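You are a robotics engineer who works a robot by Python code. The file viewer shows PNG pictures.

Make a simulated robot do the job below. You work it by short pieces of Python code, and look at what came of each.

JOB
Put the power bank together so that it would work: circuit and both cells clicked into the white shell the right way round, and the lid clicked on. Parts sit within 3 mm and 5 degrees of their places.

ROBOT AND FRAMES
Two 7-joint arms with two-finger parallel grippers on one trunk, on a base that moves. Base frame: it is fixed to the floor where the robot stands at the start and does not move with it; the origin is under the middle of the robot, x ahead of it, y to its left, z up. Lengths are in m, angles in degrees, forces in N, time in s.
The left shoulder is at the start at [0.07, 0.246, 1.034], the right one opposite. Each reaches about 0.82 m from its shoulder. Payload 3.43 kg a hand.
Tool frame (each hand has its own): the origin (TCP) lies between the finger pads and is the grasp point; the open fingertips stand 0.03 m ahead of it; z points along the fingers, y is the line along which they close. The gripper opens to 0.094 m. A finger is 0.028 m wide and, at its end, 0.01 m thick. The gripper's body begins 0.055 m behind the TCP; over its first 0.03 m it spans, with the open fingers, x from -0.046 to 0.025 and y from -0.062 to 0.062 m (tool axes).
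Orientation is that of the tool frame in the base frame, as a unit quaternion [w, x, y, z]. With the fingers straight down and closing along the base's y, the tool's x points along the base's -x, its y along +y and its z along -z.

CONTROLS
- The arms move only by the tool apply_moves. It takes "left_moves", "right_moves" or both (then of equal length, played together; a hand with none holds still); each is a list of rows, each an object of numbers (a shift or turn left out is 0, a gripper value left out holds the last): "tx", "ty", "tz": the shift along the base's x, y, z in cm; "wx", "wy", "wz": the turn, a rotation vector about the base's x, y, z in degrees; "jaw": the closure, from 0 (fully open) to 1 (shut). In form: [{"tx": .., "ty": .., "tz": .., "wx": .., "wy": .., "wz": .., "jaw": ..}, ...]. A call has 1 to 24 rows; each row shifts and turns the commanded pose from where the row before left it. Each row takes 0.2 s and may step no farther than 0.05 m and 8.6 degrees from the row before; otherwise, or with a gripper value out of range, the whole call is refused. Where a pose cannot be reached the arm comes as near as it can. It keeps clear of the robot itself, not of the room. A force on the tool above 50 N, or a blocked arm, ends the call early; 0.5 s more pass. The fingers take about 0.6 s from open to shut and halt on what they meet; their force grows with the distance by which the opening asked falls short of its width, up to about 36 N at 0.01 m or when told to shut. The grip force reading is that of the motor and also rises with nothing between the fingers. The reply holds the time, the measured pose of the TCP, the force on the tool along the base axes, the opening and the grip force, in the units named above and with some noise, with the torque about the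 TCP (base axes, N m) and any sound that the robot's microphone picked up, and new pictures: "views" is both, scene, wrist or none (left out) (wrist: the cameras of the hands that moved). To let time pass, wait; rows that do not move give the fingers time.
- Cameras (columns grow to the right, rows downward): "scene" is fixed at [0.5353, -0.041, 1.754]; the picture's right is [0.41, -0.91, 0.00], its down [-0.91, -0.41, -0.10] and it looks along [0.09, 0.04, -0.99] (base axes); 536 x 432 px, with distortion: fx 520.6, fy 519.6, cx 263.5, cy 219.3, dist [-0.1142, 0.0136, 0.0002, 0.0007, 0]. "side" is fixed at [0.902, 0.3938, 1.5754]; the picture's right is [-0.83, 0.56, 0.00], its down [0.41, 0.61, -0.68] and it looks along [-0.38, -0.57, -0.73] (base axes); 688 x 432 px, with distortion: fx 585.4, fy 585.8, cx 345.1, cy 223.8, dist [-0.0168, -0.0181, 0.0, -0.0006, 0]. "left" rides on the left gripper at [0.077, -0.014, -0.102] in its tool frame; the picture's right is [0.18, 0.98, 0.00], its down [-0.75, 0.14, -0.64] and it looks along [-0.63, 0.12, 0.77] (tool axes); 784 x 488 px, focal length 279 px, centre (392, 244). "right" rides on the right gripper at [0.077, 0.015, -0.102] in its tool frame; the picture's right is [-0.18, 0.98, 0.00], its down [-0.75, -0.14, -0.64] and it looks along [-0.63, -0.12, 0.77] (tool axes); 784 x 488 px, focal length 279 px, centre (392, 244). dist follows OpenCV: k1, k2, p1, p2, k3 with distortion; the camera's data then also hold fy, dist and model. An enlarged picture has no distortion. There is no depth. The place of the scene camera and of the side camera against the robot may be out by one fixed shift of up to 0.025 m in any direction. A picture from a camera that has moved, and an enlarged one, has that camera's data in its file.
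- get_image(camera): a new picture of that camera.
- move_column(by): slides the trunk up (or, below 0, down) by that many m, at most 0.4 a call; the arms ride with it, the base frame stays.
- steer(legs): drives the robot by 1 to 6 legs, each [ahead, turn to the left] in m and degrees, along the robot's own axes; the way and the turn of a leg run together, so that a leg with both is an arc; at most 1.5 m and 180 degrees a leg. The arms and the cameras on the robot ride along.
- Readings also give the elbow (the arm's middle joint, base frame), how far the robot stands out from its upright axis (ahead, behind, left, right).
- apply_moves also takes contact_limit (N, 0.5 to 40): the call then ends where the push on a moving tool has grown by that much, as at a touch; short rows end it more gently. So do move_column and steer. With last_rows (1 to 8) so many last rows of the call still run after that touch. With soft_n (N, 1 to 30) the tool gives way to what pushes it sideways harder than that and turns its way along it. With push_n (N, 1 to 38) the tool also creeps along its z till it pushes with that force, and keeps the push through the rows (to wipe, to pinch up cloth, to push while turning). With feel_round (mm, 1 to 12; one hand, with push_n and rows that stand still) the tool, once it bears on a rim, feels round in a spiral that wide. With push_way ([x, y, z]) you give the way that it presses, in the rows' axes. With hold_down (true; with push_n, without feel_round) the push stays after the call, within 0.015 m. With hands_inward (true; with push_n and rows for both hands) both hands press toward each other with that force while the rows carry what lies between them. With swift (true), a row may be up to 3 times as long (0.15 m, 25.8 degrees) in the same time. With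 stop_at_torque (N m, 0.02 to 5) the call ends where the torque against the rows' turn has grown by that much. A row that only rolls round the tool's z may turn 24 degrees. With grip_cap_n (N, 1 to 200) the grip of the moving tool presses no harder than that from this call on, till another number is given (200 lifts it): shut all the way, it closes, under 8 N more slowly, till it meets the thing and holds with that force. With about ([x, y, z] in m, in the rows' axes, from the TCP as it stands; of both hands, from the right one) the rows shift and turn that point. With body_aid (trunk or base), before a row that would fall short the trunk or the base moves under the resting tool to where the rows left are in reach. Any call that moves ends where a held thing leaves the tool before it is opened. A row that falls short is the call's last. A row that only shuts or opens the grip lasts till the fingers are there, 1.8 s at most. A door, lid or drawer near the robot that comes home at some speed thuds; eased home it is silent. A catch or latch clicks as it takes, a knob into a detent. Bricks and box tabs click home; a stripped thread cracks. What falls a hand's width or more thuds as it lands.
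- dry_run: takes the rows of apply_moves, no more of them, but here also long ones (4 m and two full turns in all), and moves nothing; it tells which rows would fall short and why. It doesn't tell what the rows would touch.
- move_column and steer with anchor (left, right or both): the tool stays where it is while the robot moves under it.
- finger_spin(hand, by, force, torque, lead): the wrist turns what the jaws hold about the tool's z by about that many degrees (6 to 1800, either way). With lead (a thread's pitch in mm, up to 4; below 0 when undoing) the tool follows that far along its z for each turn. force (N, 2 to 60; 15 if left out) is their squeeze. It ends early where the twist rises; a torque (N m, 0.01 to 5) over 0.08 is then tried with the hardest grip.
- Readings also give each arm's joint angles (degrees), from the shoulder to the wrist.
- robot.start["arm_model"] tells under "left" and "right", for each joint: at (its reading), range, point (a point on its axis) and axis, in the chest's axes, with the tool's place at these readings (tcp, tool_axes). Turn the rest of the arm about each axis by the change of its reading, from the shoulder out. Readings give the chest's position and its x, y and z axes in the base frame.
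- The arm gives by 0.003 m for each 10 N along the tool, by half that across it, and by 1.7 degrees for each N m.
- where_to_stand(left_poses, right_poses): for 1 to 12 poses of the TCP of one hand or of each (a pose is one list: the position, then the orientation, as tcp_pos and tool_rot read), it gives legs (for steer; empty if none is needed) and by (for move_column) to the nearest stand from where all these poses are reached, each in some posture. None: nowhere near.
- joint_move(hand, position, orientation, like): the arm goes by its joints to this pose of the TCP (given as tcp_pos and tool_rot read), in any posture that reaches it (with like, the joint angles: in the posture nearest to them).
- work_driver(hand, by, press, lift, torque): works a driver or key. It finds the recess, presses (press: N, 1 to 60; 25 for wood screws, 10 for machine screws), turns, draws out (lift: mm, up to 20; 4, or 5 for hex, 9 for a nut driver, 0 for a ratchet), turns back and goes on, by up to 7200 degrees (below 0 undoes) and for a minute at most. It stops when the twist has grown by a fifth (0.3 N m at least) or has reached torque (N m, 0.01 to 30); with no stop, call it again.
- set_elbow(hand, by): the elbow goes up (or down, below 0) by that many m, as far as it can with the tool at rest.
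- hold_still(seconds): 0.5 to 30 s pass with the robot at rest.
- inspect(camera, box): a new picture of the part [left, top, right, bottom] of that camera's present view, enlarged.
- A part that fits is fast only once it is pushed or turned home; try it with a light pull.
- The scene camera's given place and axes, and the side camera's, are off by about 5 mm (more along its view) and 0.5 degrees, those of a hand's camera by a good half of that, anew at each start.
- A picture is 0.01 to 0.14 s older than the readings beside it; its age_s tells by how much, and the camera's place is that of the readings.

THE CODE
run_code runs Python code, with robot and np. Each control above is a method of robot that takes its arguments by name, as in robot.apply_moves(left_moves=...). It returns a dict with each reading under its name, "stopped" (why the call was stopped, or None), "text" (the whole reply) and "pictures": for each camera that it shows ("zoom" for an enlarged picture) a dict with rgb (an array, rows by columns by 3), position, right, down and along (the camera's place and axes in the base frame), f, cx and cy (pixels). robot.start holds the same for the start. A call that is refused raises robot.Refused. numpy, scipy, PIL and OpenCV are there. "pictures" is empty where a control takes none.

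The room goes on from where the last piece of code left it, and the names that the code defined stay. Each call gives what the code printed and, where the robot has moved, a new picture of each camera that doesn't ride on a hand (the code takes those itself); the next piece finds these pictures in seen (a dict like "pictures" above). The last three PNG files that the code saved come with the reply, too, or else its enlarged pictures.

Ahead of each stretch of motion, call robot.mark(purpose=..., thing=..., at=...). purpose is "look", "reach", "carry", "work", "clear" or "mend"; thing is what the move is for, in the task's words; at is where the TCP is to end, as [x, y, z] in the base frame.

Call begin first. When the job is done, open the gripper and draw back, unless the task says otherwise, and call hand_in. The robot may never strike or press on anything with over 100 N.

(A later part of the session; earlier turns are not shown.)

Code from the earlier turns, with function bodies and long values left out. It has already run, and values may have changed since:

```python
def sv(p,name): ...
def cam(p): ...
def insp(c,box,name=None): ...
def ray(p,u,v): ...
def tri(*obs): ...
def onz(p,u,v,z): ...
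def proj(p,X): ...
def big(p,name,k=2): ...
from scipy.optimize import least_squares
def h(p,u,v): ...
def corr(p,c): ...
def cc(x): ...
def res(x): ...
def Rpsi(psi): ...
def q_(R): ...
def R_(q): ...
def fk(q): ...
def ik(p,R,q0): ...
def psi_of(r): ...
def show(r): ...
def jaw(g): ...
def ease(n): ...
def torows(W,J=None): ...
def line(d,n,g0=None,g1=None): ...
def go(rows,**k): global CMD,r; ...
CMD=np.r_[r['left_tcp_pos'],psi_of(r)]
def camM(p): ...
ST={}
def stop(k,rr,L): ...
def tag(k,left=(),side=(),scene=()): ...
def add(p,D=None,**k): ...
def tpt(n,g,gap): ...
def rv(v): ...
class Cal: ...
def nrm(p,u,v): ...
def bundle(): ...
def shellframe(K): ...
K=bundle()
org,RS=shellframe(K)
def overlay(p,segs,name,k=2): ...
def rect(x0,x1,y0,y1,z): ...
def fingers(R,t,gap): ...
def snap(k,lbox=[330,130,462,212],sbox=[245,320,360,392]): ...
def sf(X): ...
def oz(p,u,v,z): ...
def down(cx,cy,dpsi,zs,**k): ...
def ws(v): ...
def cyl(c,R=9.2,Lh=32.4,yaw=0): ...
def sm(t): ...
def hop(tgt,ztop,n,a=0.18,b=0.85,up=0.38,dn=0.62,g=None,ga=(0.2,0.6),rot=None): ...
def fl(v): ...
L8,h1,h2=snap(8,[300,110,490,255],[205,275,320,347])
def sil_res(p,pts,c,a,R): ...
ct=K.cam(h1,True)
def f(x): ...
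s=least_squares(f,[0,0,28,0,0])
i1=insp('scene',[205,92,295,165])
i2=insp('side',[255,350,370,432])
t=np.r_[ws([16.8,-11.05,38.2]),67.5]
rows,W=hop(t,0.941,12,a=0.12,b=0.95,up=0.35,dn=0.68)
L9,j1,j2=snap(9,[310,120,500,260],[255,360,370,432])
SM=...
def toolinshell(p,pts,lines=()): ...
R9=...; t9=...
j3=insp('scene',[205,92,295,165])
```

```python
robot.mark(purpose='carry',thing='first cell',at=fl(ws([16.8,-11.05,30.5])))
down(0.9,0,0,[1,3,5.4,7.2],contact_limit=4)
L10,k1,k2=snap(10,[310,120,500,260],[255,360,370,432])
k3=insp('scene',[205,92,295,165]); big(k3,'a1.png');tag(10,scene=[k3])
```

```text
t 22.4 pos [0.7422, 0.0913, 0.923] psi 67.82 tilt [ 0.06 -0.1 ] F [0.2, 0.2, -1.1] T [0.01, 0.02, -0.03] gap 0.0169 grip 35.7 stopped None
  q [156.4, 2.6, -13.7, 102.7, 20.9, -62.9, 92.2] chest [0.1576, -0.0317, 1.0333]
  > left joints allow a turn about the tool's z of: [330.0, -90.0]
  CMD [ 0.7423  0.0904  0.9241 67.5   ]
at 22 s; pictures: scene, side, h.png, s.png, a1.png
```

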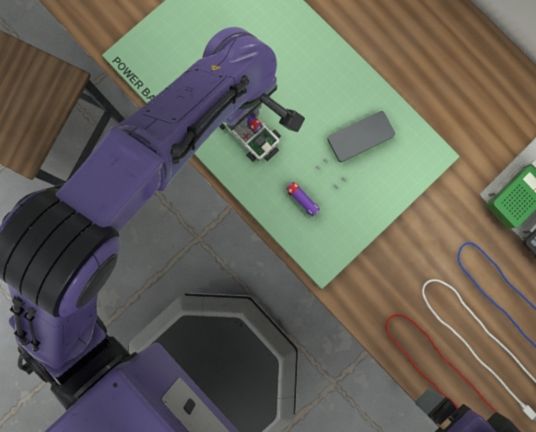

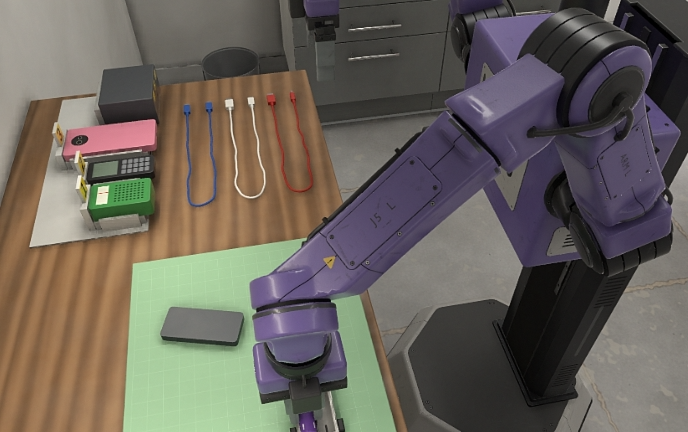

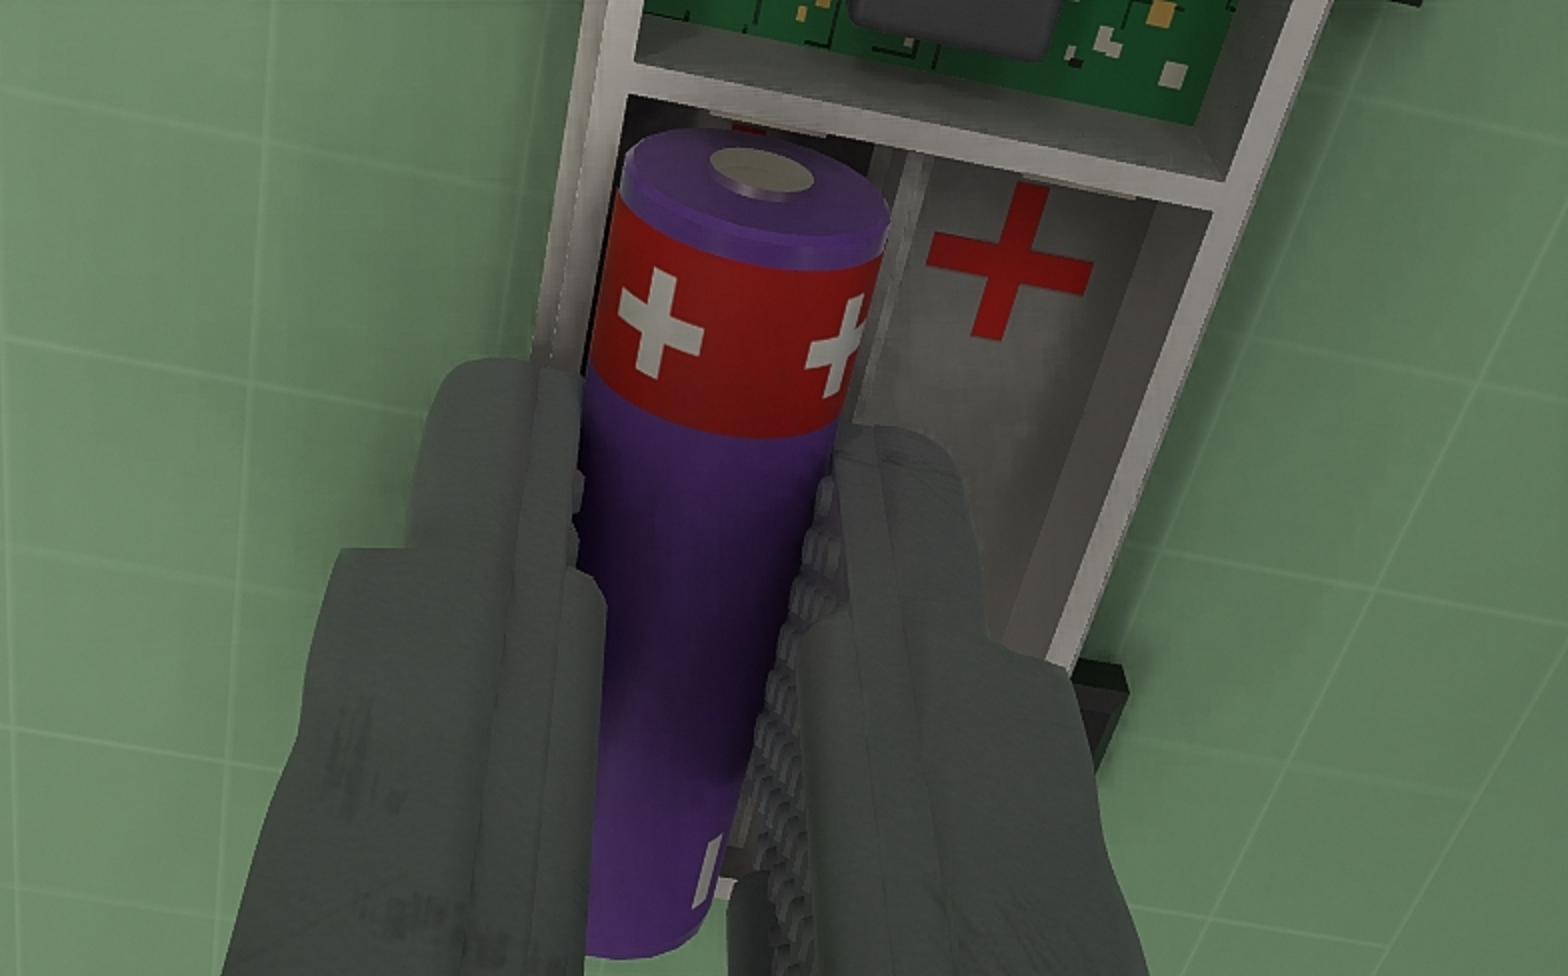

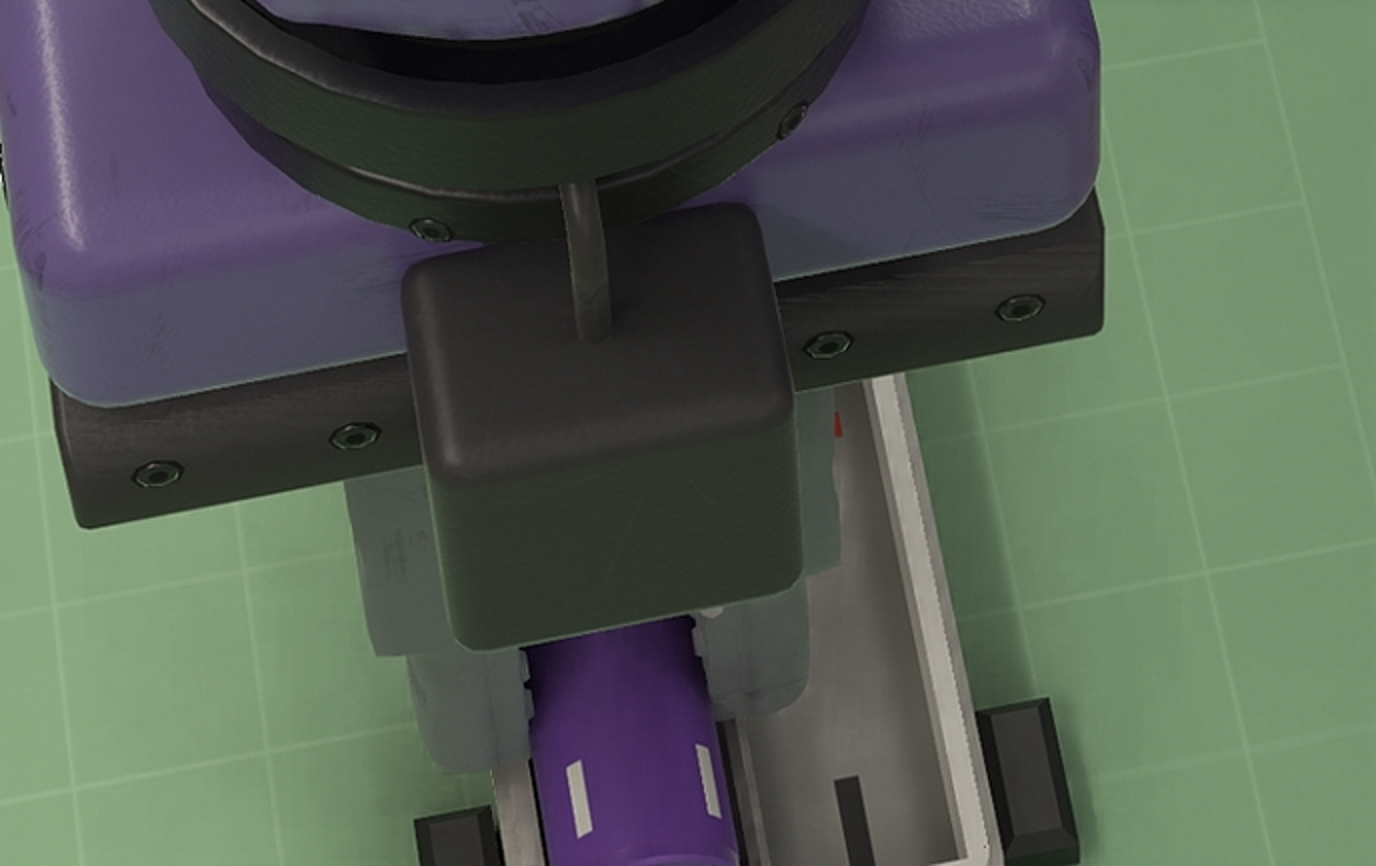

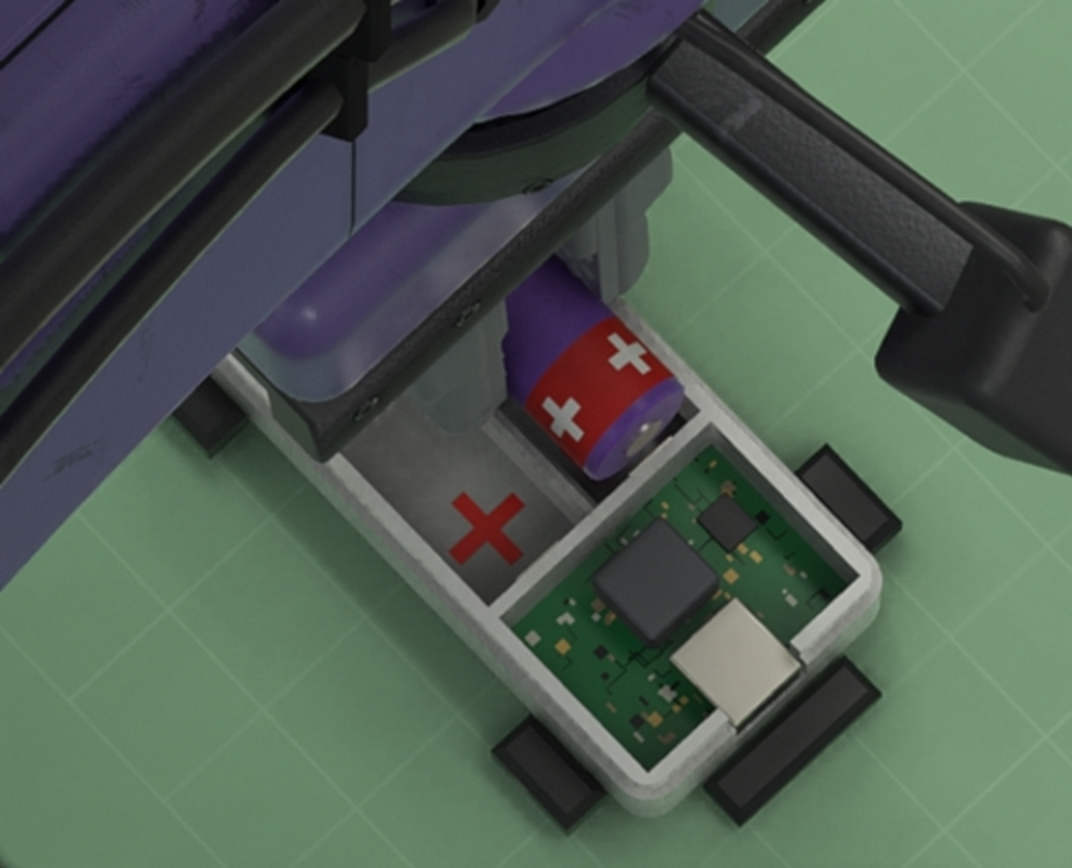

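```python
R10,t10=toolinshell(k1,dict(S3=(634,62),S4=(1225,181),S5=(628,94),S6=(1212,211),pln=(1009,264)),[(1,20.7,(1046,660)),(0,49.65,(727,877))])
b=onz(K.cam(j1,True),761/2,170/2,.026)*1000;print(t10,R10@b+t10,R10@(b-[64.6,.22,0])+t10)
robot.mark(purpose='carry',thing='first cell',at=fl(CMD))
ex=16.4-(R10@(b-[32.3,.1,0])+t10)[0];print(ex)
c=RS@np.array([np.clip(ex,-.6,.6),0,0])/10
go([dict(tx=float(c[0]),ty=float(c[1])),dict(jaw=jaw(.022))] if abs(ex)>.5 else [dict(jaw=jaw(.022))])
L11,m1,m2=snap(11,[310,120,500,260],[255,360,370,432])
m3=insp('scene',[205,92,295,165]); big(m3,'a1.png');tag(11,scene=[m3])
```

```text
corr [-0.6426  0.82   -0.4994  0.0887 -2.3213 -5.025 ] res [ 0.7 -0.6 -0.7 -0.3  0.9  0.1  0.3  0.1  0.3  0.2  1.2 -0.8 -0.9  1.2 -0.7  0.  -0.8 -1.7]
[ 16.7415 -11.2775  30.8944] [-15.2424 -11.412    4.8781] [ 49.3576 -11.6077   4.9117]
-0.6575966081836917
t 23.1 pos [0.7421, 0.0913, 0.9229] psi 67.98 tilt [0.1  0.06] F [0.1, -0.5, -0.1] T [0.0, -0.02, 0.0] gap 0.0217 grip 0.0 stopped None
  q [156.3, 2.6, -13.7, 102.7, 20.9, -62.8, 92.2] chest [0.1574, -0.0317, 1.0333]
  > left joints allow a turn about the tool's z of: [330.0, -90.0]
  CMD [ 0.7421  0.0898  0.9241 67.5   ]
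at 23 s; pictures: scene, side, h.png, s.png, a1.png
```

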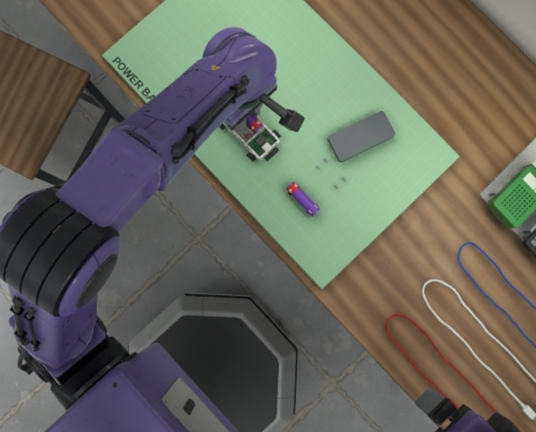

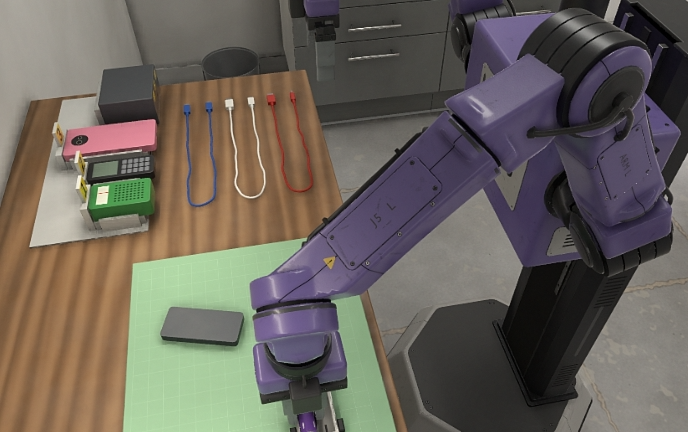

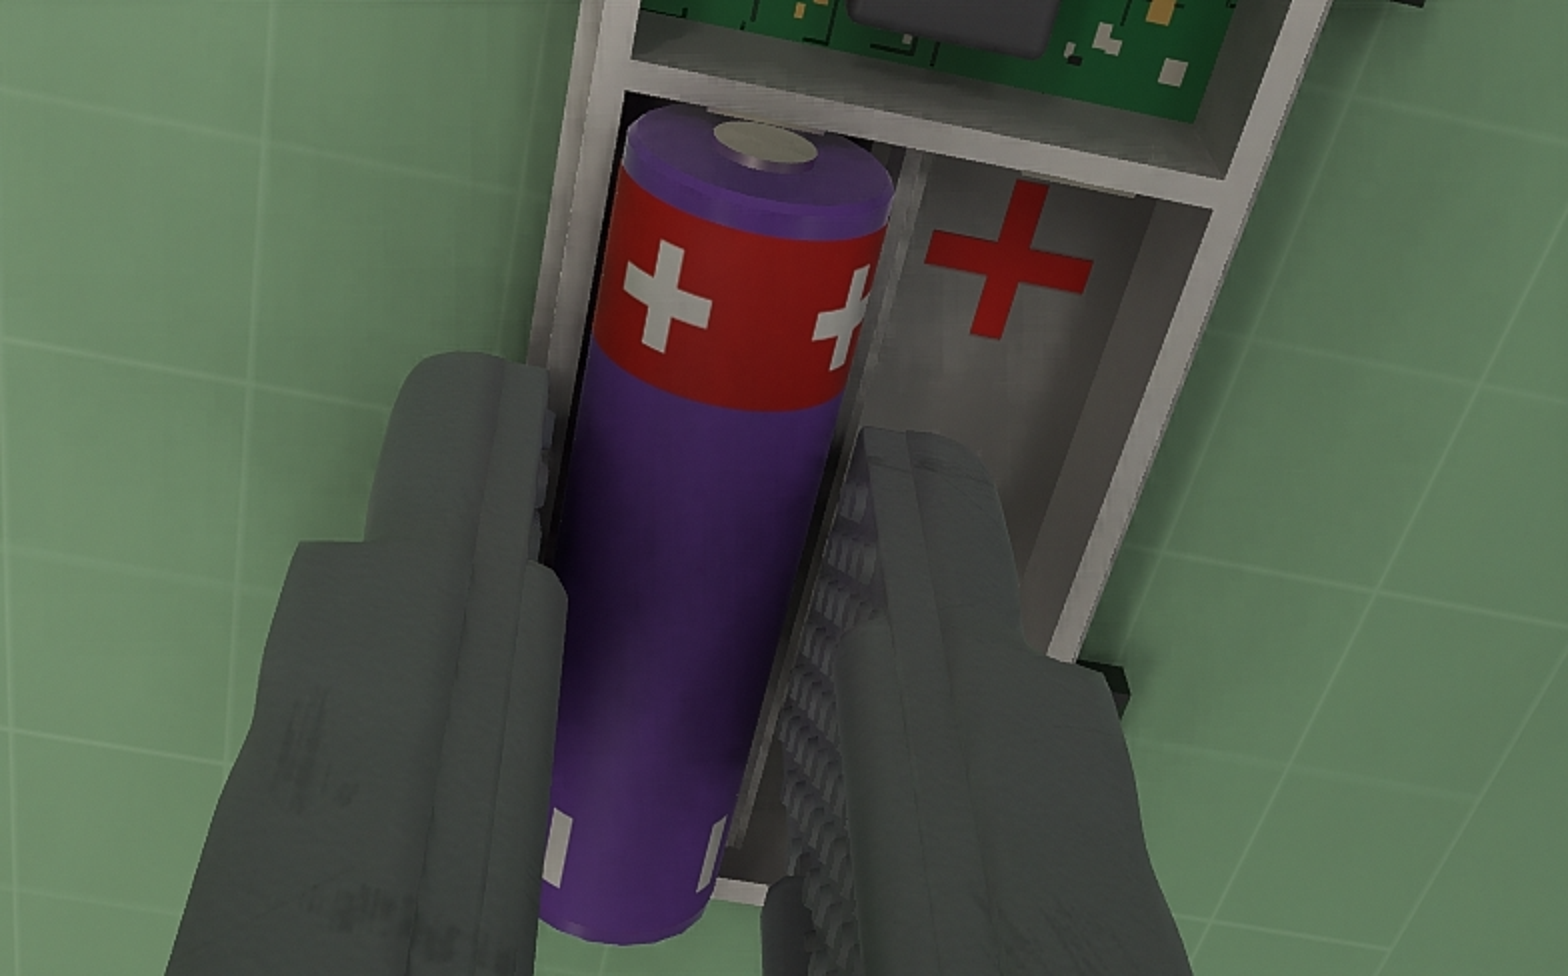

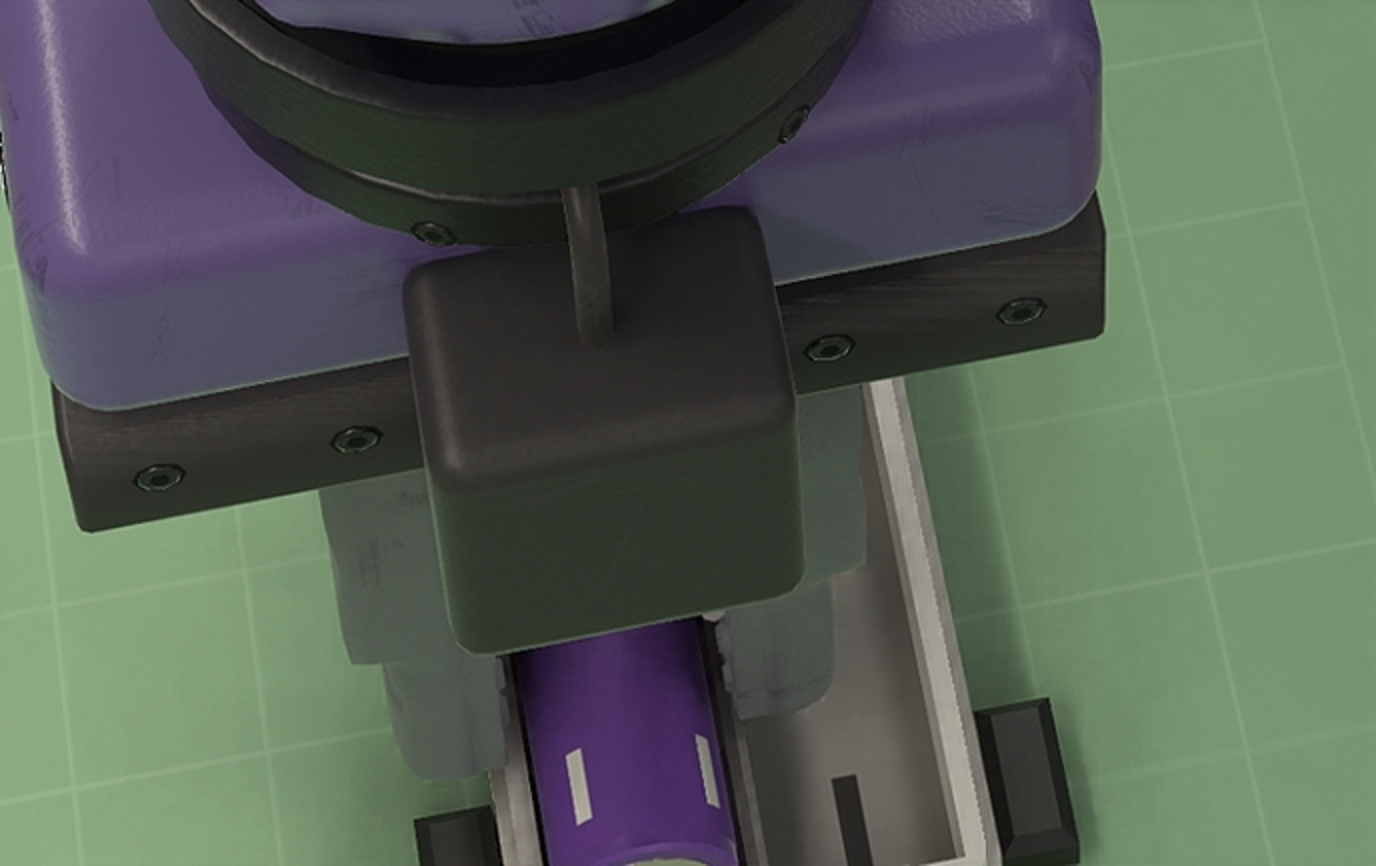

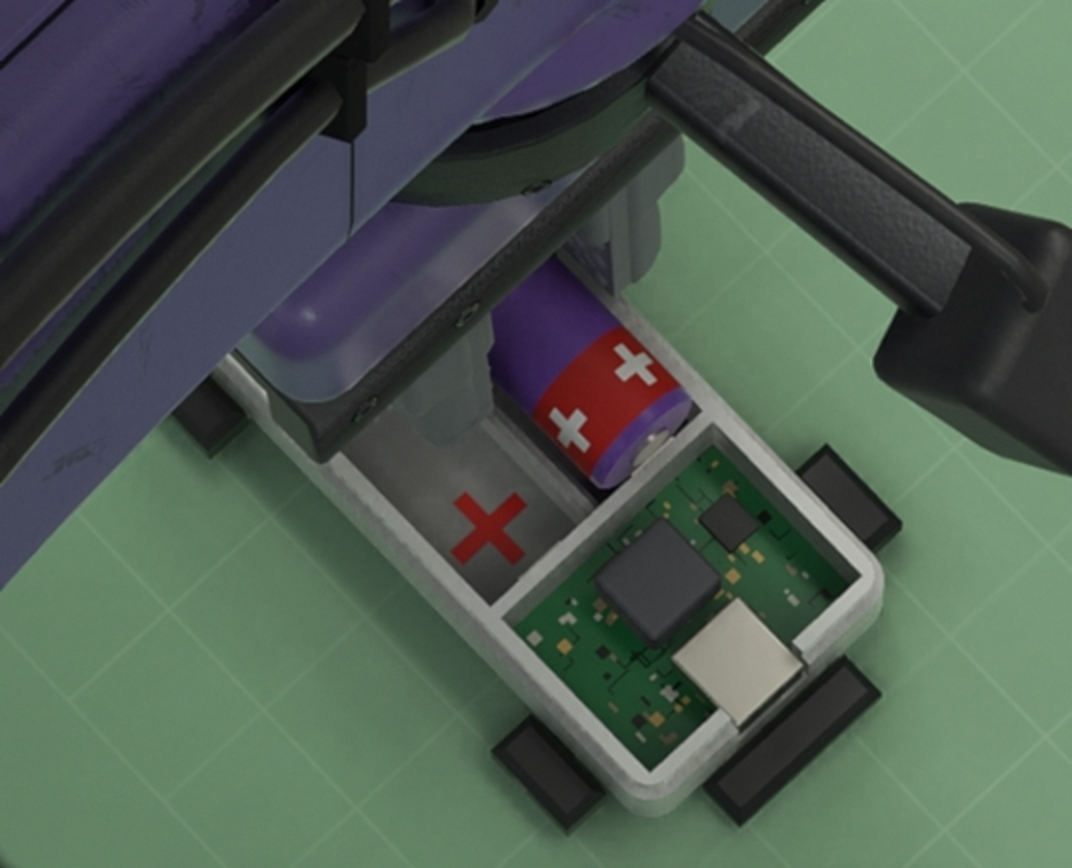

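```python
robot.mark(purpose='work',thing='first cell',at=fl(ws([16.8,-11.05,35.5])))
go([dict(tz=.6),dict(tz=.7),dict(tz=.35,jaw=jaw(.018)),dict(jaw=1.0)])
go([dict(tz=-.2)]*9,contact_limit=18)
L12,n1,n2=snap(12,[310,120,500,260],[255,360,370,432])
n3=insp('scene',[205,92,295,165]); big(n3,'a1.png');tag(12,scene=[n3])
```

```text
t 24.6 pos [0.7415, 0.0894, 0.939] psi 67.98 tilt [ 0.16 -0.03] F [-0.2, -0.1, -0.4] T [0.05, -0.02, 0.0] gap 0.0 grip 28.2 stopped None
  q [158.0, 2.2, -13.8, 101.9, 21.7, -65.8, 93.3] chest [0.1574, -0.0317, 1.0333]
  > left joints allow a turn about the tool's z of: [330.0, -90.0]
  CMD [ 0.7421  0.0898  0.9406 67.5   ]
t 26.7 pos [0.7423, 0.0901, 0.9275] psi 67.98 tilt [0.41 0.  ] F [2.4, 2.4, 10.7] T [0.02, -0.09, 0.0] gap 0.0 grip 28.5 stopped None
  q [156.8, 2.3, -13.7, 102.6, 21.2, -63.1, 92.3] chest [0.156, -0.0321, 1.034]
  > left joints allow a turn about the tool's z of: [330.0, -90.0]
  > heard: snap
  CMD [ 0.7421  0.0898  0.9226 67.5   ]
at 27 s; pictures: scene, side, h.png, s.png, a1.png
```

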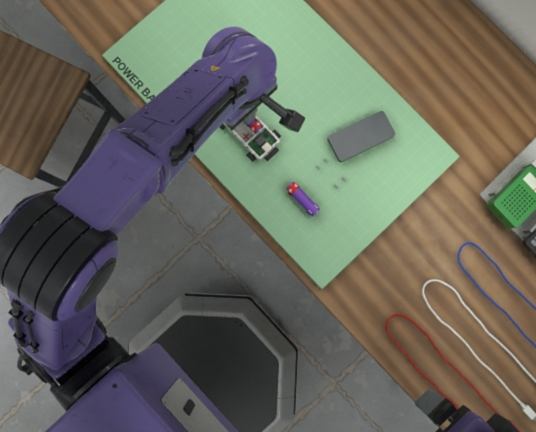

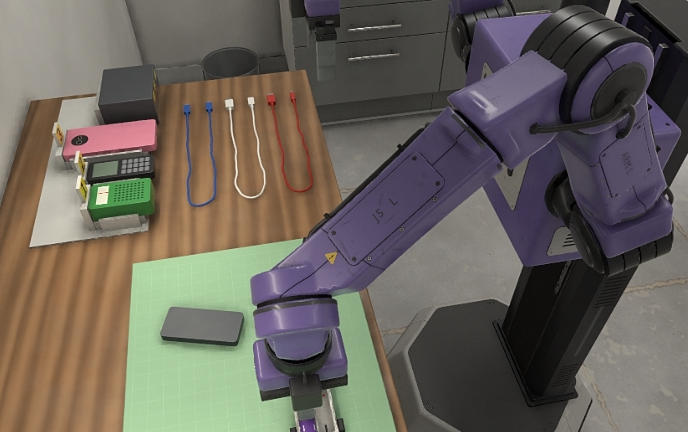

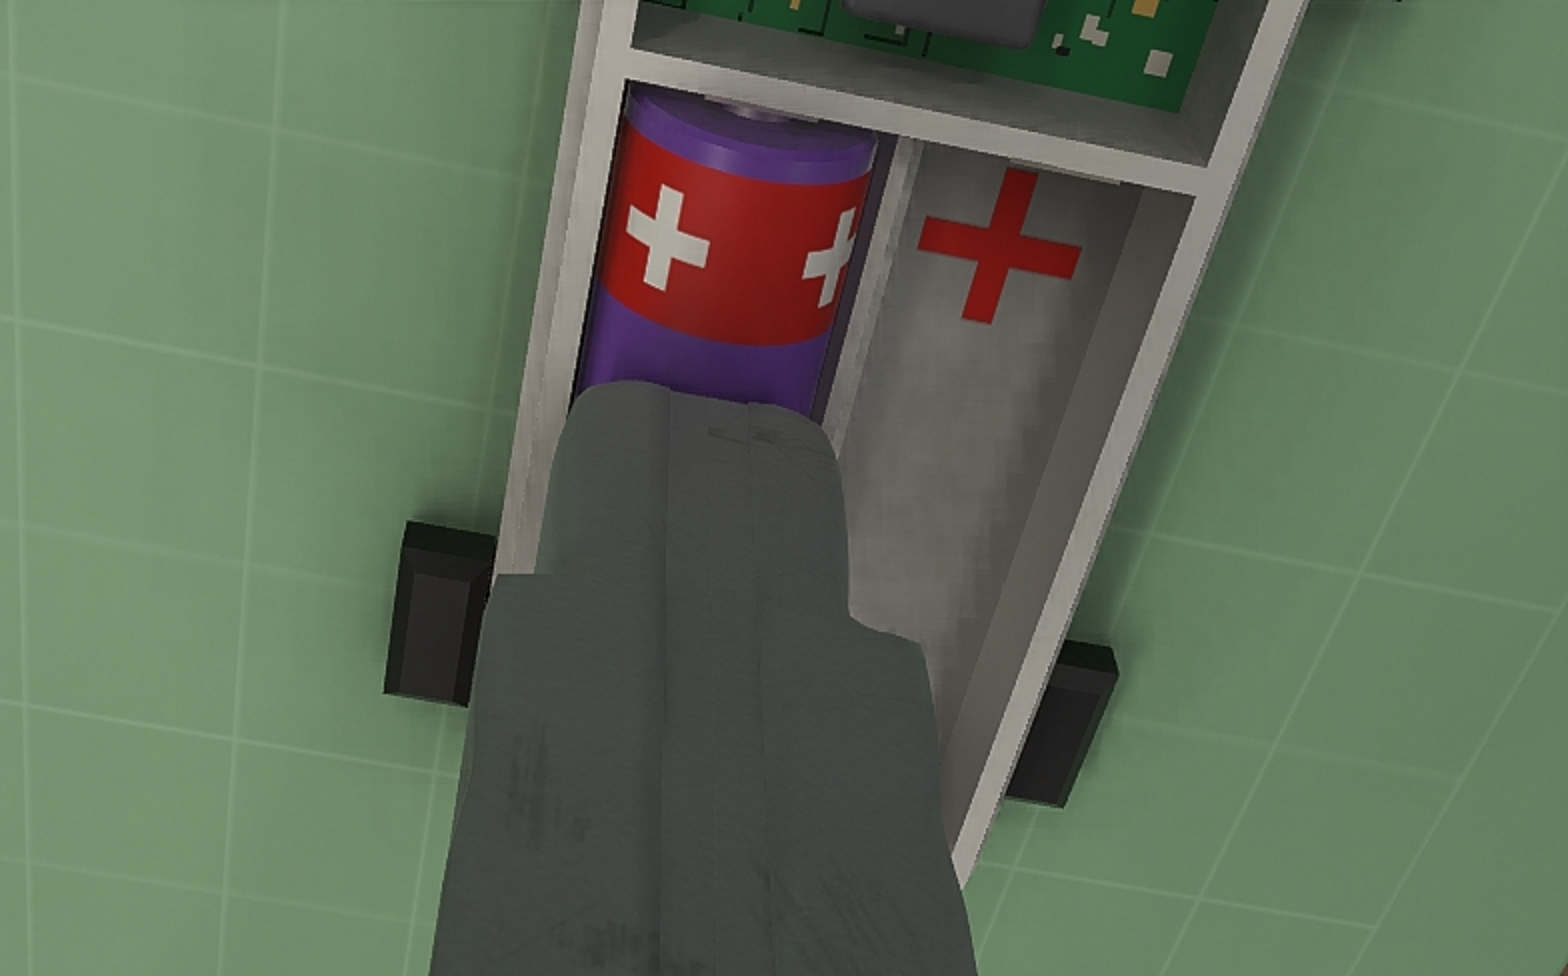

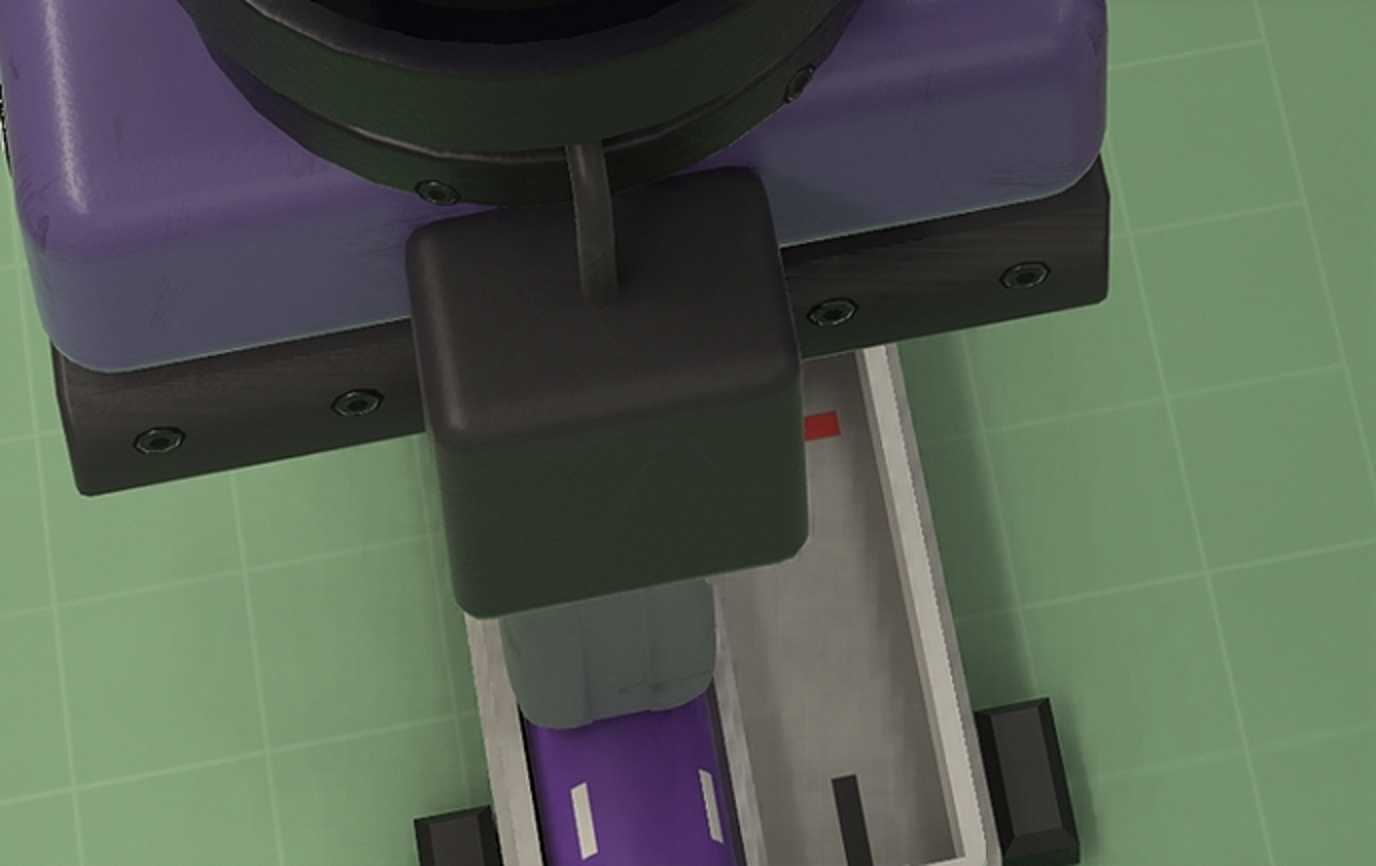

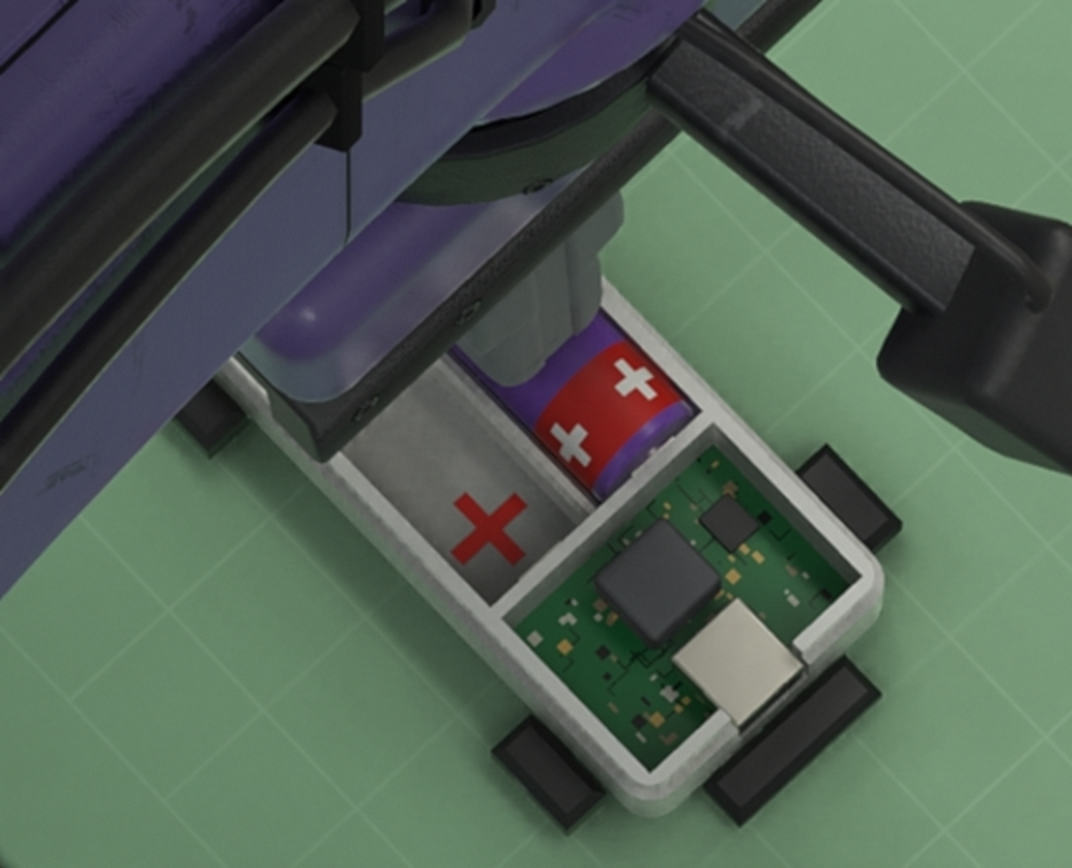

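```python
tA=np.r_[ws([-149.1,15.9,-6.2+30-0.5]),67.3]
rows,W=hop(tA,0.945,13,a=0.16,b=0.8,up=0.33,dn=0.62,g=(0,.028),ga=(.22,.6))
dr=robot.dry_run(left_moves=rows)['text'];print(dr)
if dr.startswith('every row'):
    robot.mark(purpose='reach',thing='second cell',at=fl(tA))
    go(rows)
    L13,o1,o2=snap(13,[300,110,490,255],[250,265,365,337])
    o3=insp('scene',[205,92,295,165]); big(o3,'a1.png');tag(13,scene=[o3])
```

```text
every row is in reach
t 29.9 pos [0.6543, -0.0541, 0.9162] psi 67.41 tilt [0. 0.] F [0.3, 0.2, 0.9] T [0.0, 0.0, 0.04] gap 0.0277 grip 0.1 stopped None
  q [161.7, -9.5, 6.3, 110.3, 24.9, -59.3, 109.8] chest [0.1576, -0.0326, 1.0336]
  > left joints allow a turn about the tool's z of: [360.0, -40.0]
  CMD [ 0.6535 -0.0534  0.9164 67.3   ]
at 30 s; pictures: scene, side, h.png, s.png, a1.png
```

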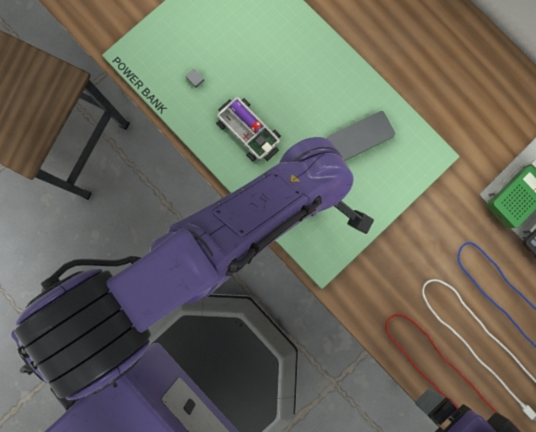

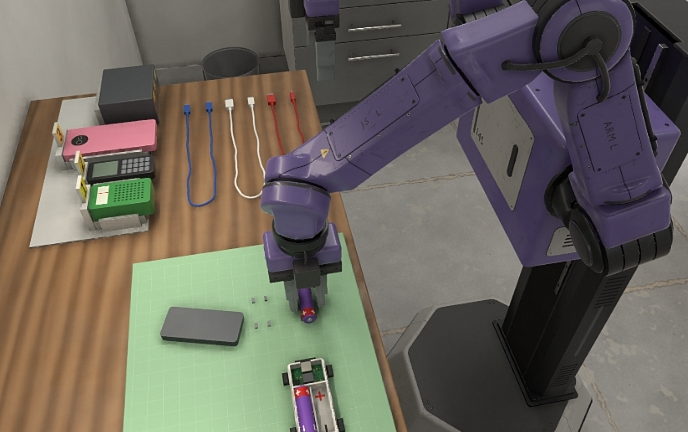

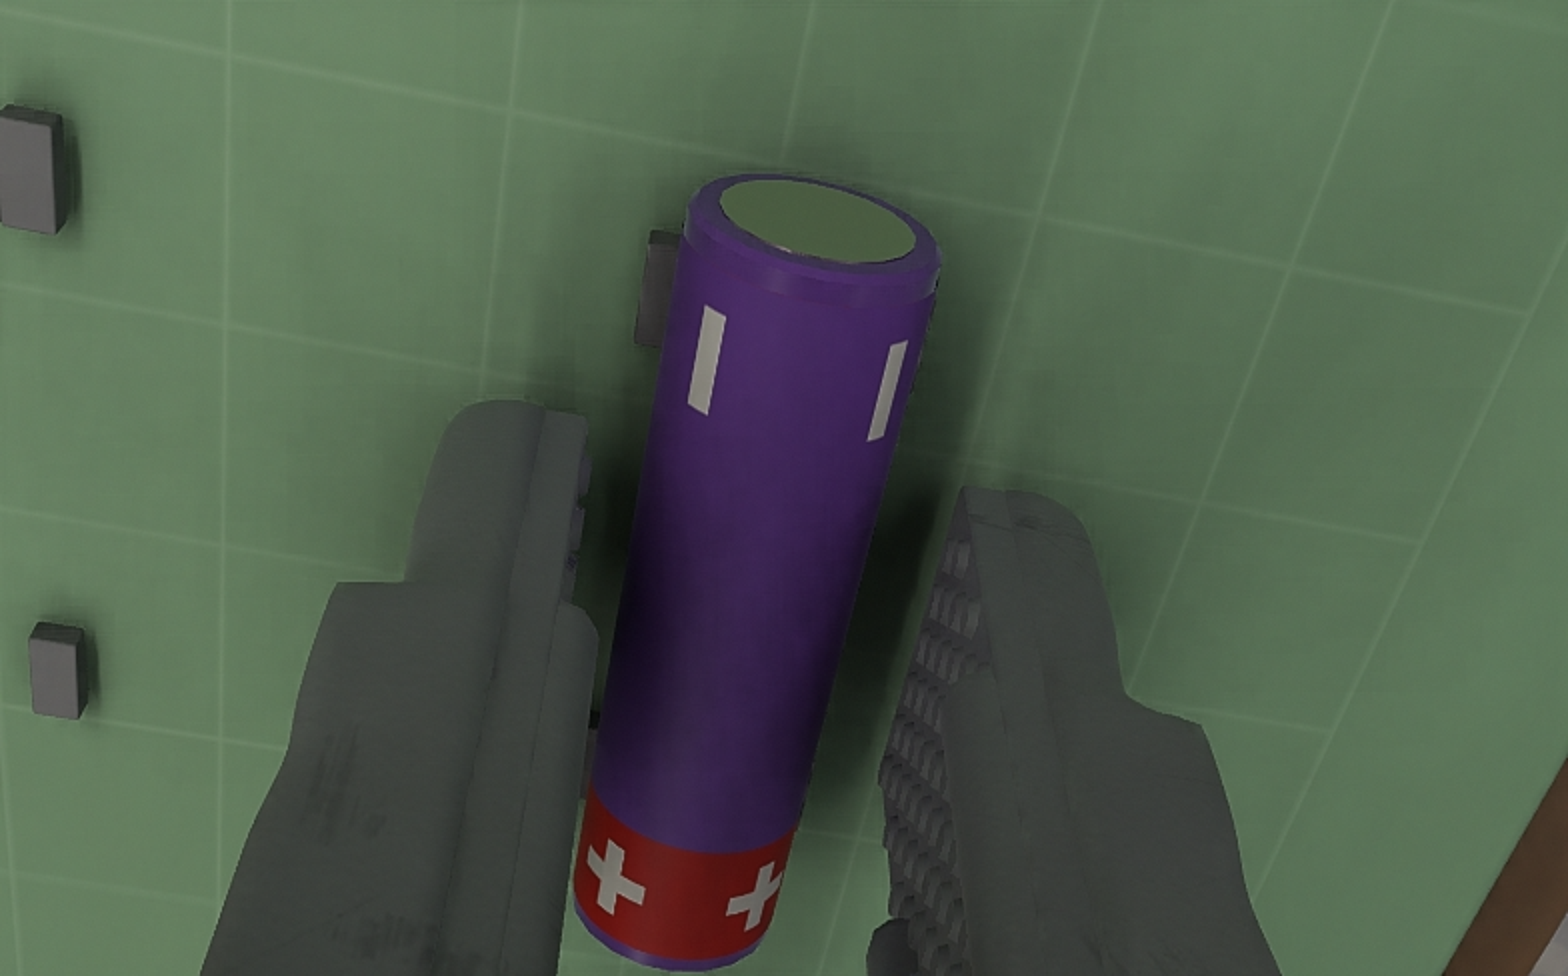

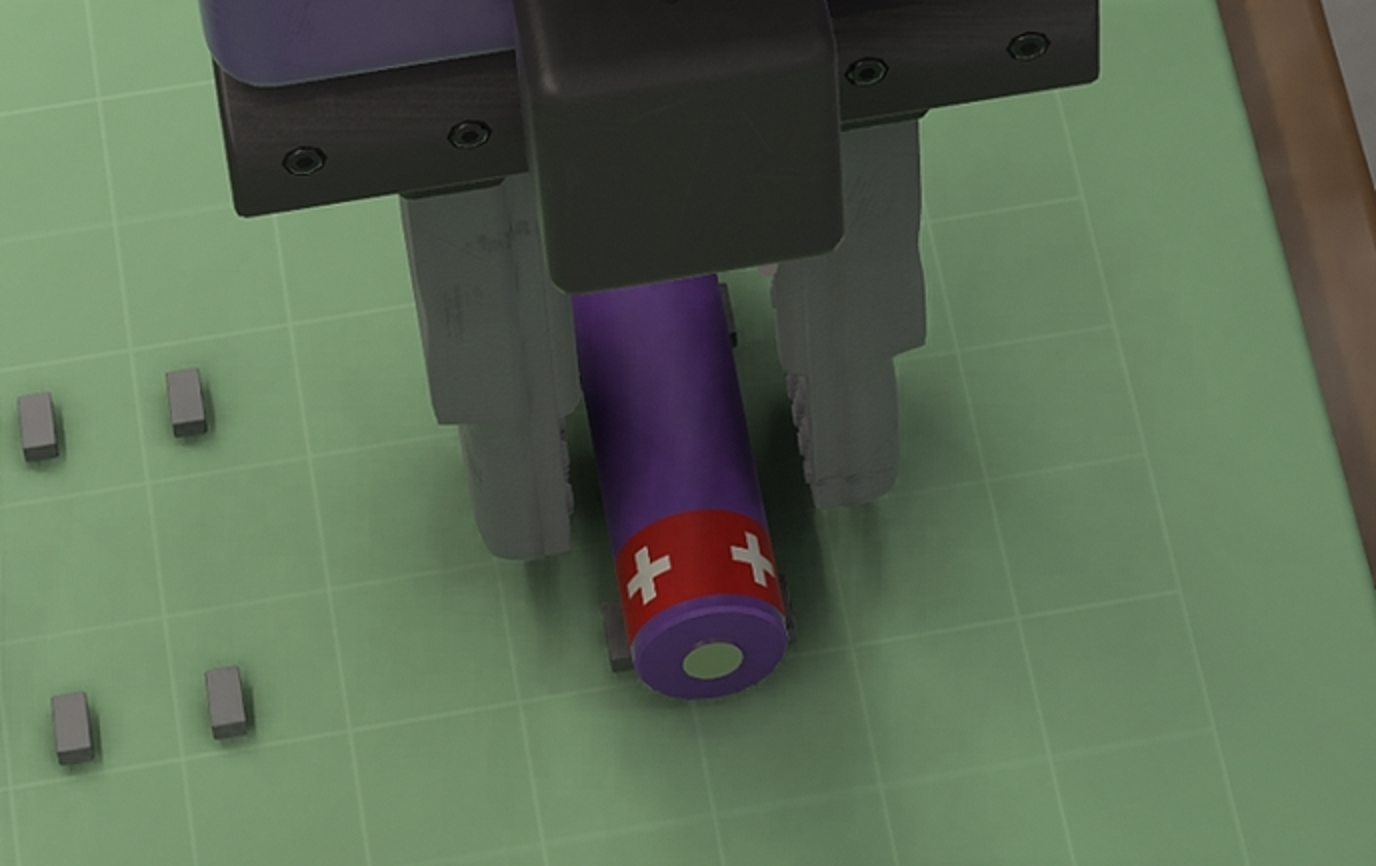

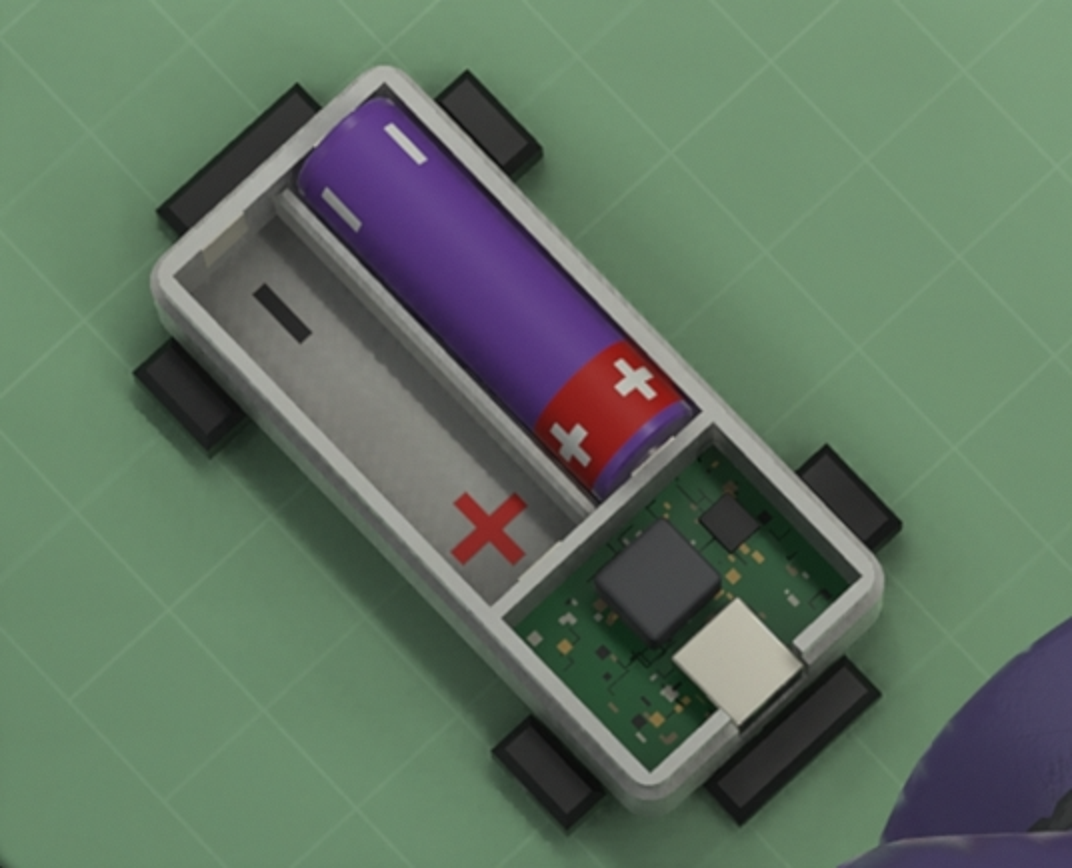

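```python
o4=insp('side',[255,360,370,432]); big(o4,'a2.png');tag(13,side=[o4])
for n in('Apn','Apf','Amn','Amf'): SM[n]=tuple(sf(K.P[n]))
R13,t13=toolinshell(o1,dict(Amf=(706,360),Amn=(887,391),Apf=(615,877),Apn=(761,897)))
print(t13,R13.T@(np.array([-149.5,15.4,-6.2])-t13))
ct=K.cam(o1,True)
def f(x):
    c=x[:3]/1000;a=np.array([1,x[3],x[4]]);a/=np.linalg.norm(a)
    return np.r_[sil_res(ct,[(681,240),(590,790),(574,895),(936,295),(797,830),(771,930)],c,a,9.1),(proj(ct,c+a*.0323)[0]-[818/2,222/2])/7,x[4]*20]
s=least_squares(f,[0,0,28,0,0]);print(s.x,s.fun)
```

```text
corr [ 0.1387  0.4133  0.3496 -0.8403 -0.7726 -2.5825] res [ 0.8 -0.4  0.2  0.1  0.8  2.2 -1.9 -1.7  0.2  0.6  0.5 -0.3 -0.3 -0.9]
[-150.5172   15.9423   22.9925] [-0.9649 -0.5187 29.1947]
[-0.2269 -0.7085 27.2322 -0.0039 -0.001 ] [ 0.0312  0.0393 -0.0803  0.0622 -0.0167 -0.0373  0.017   0.0036 -0.0208]
at 30 s; pictures: a2.png
```

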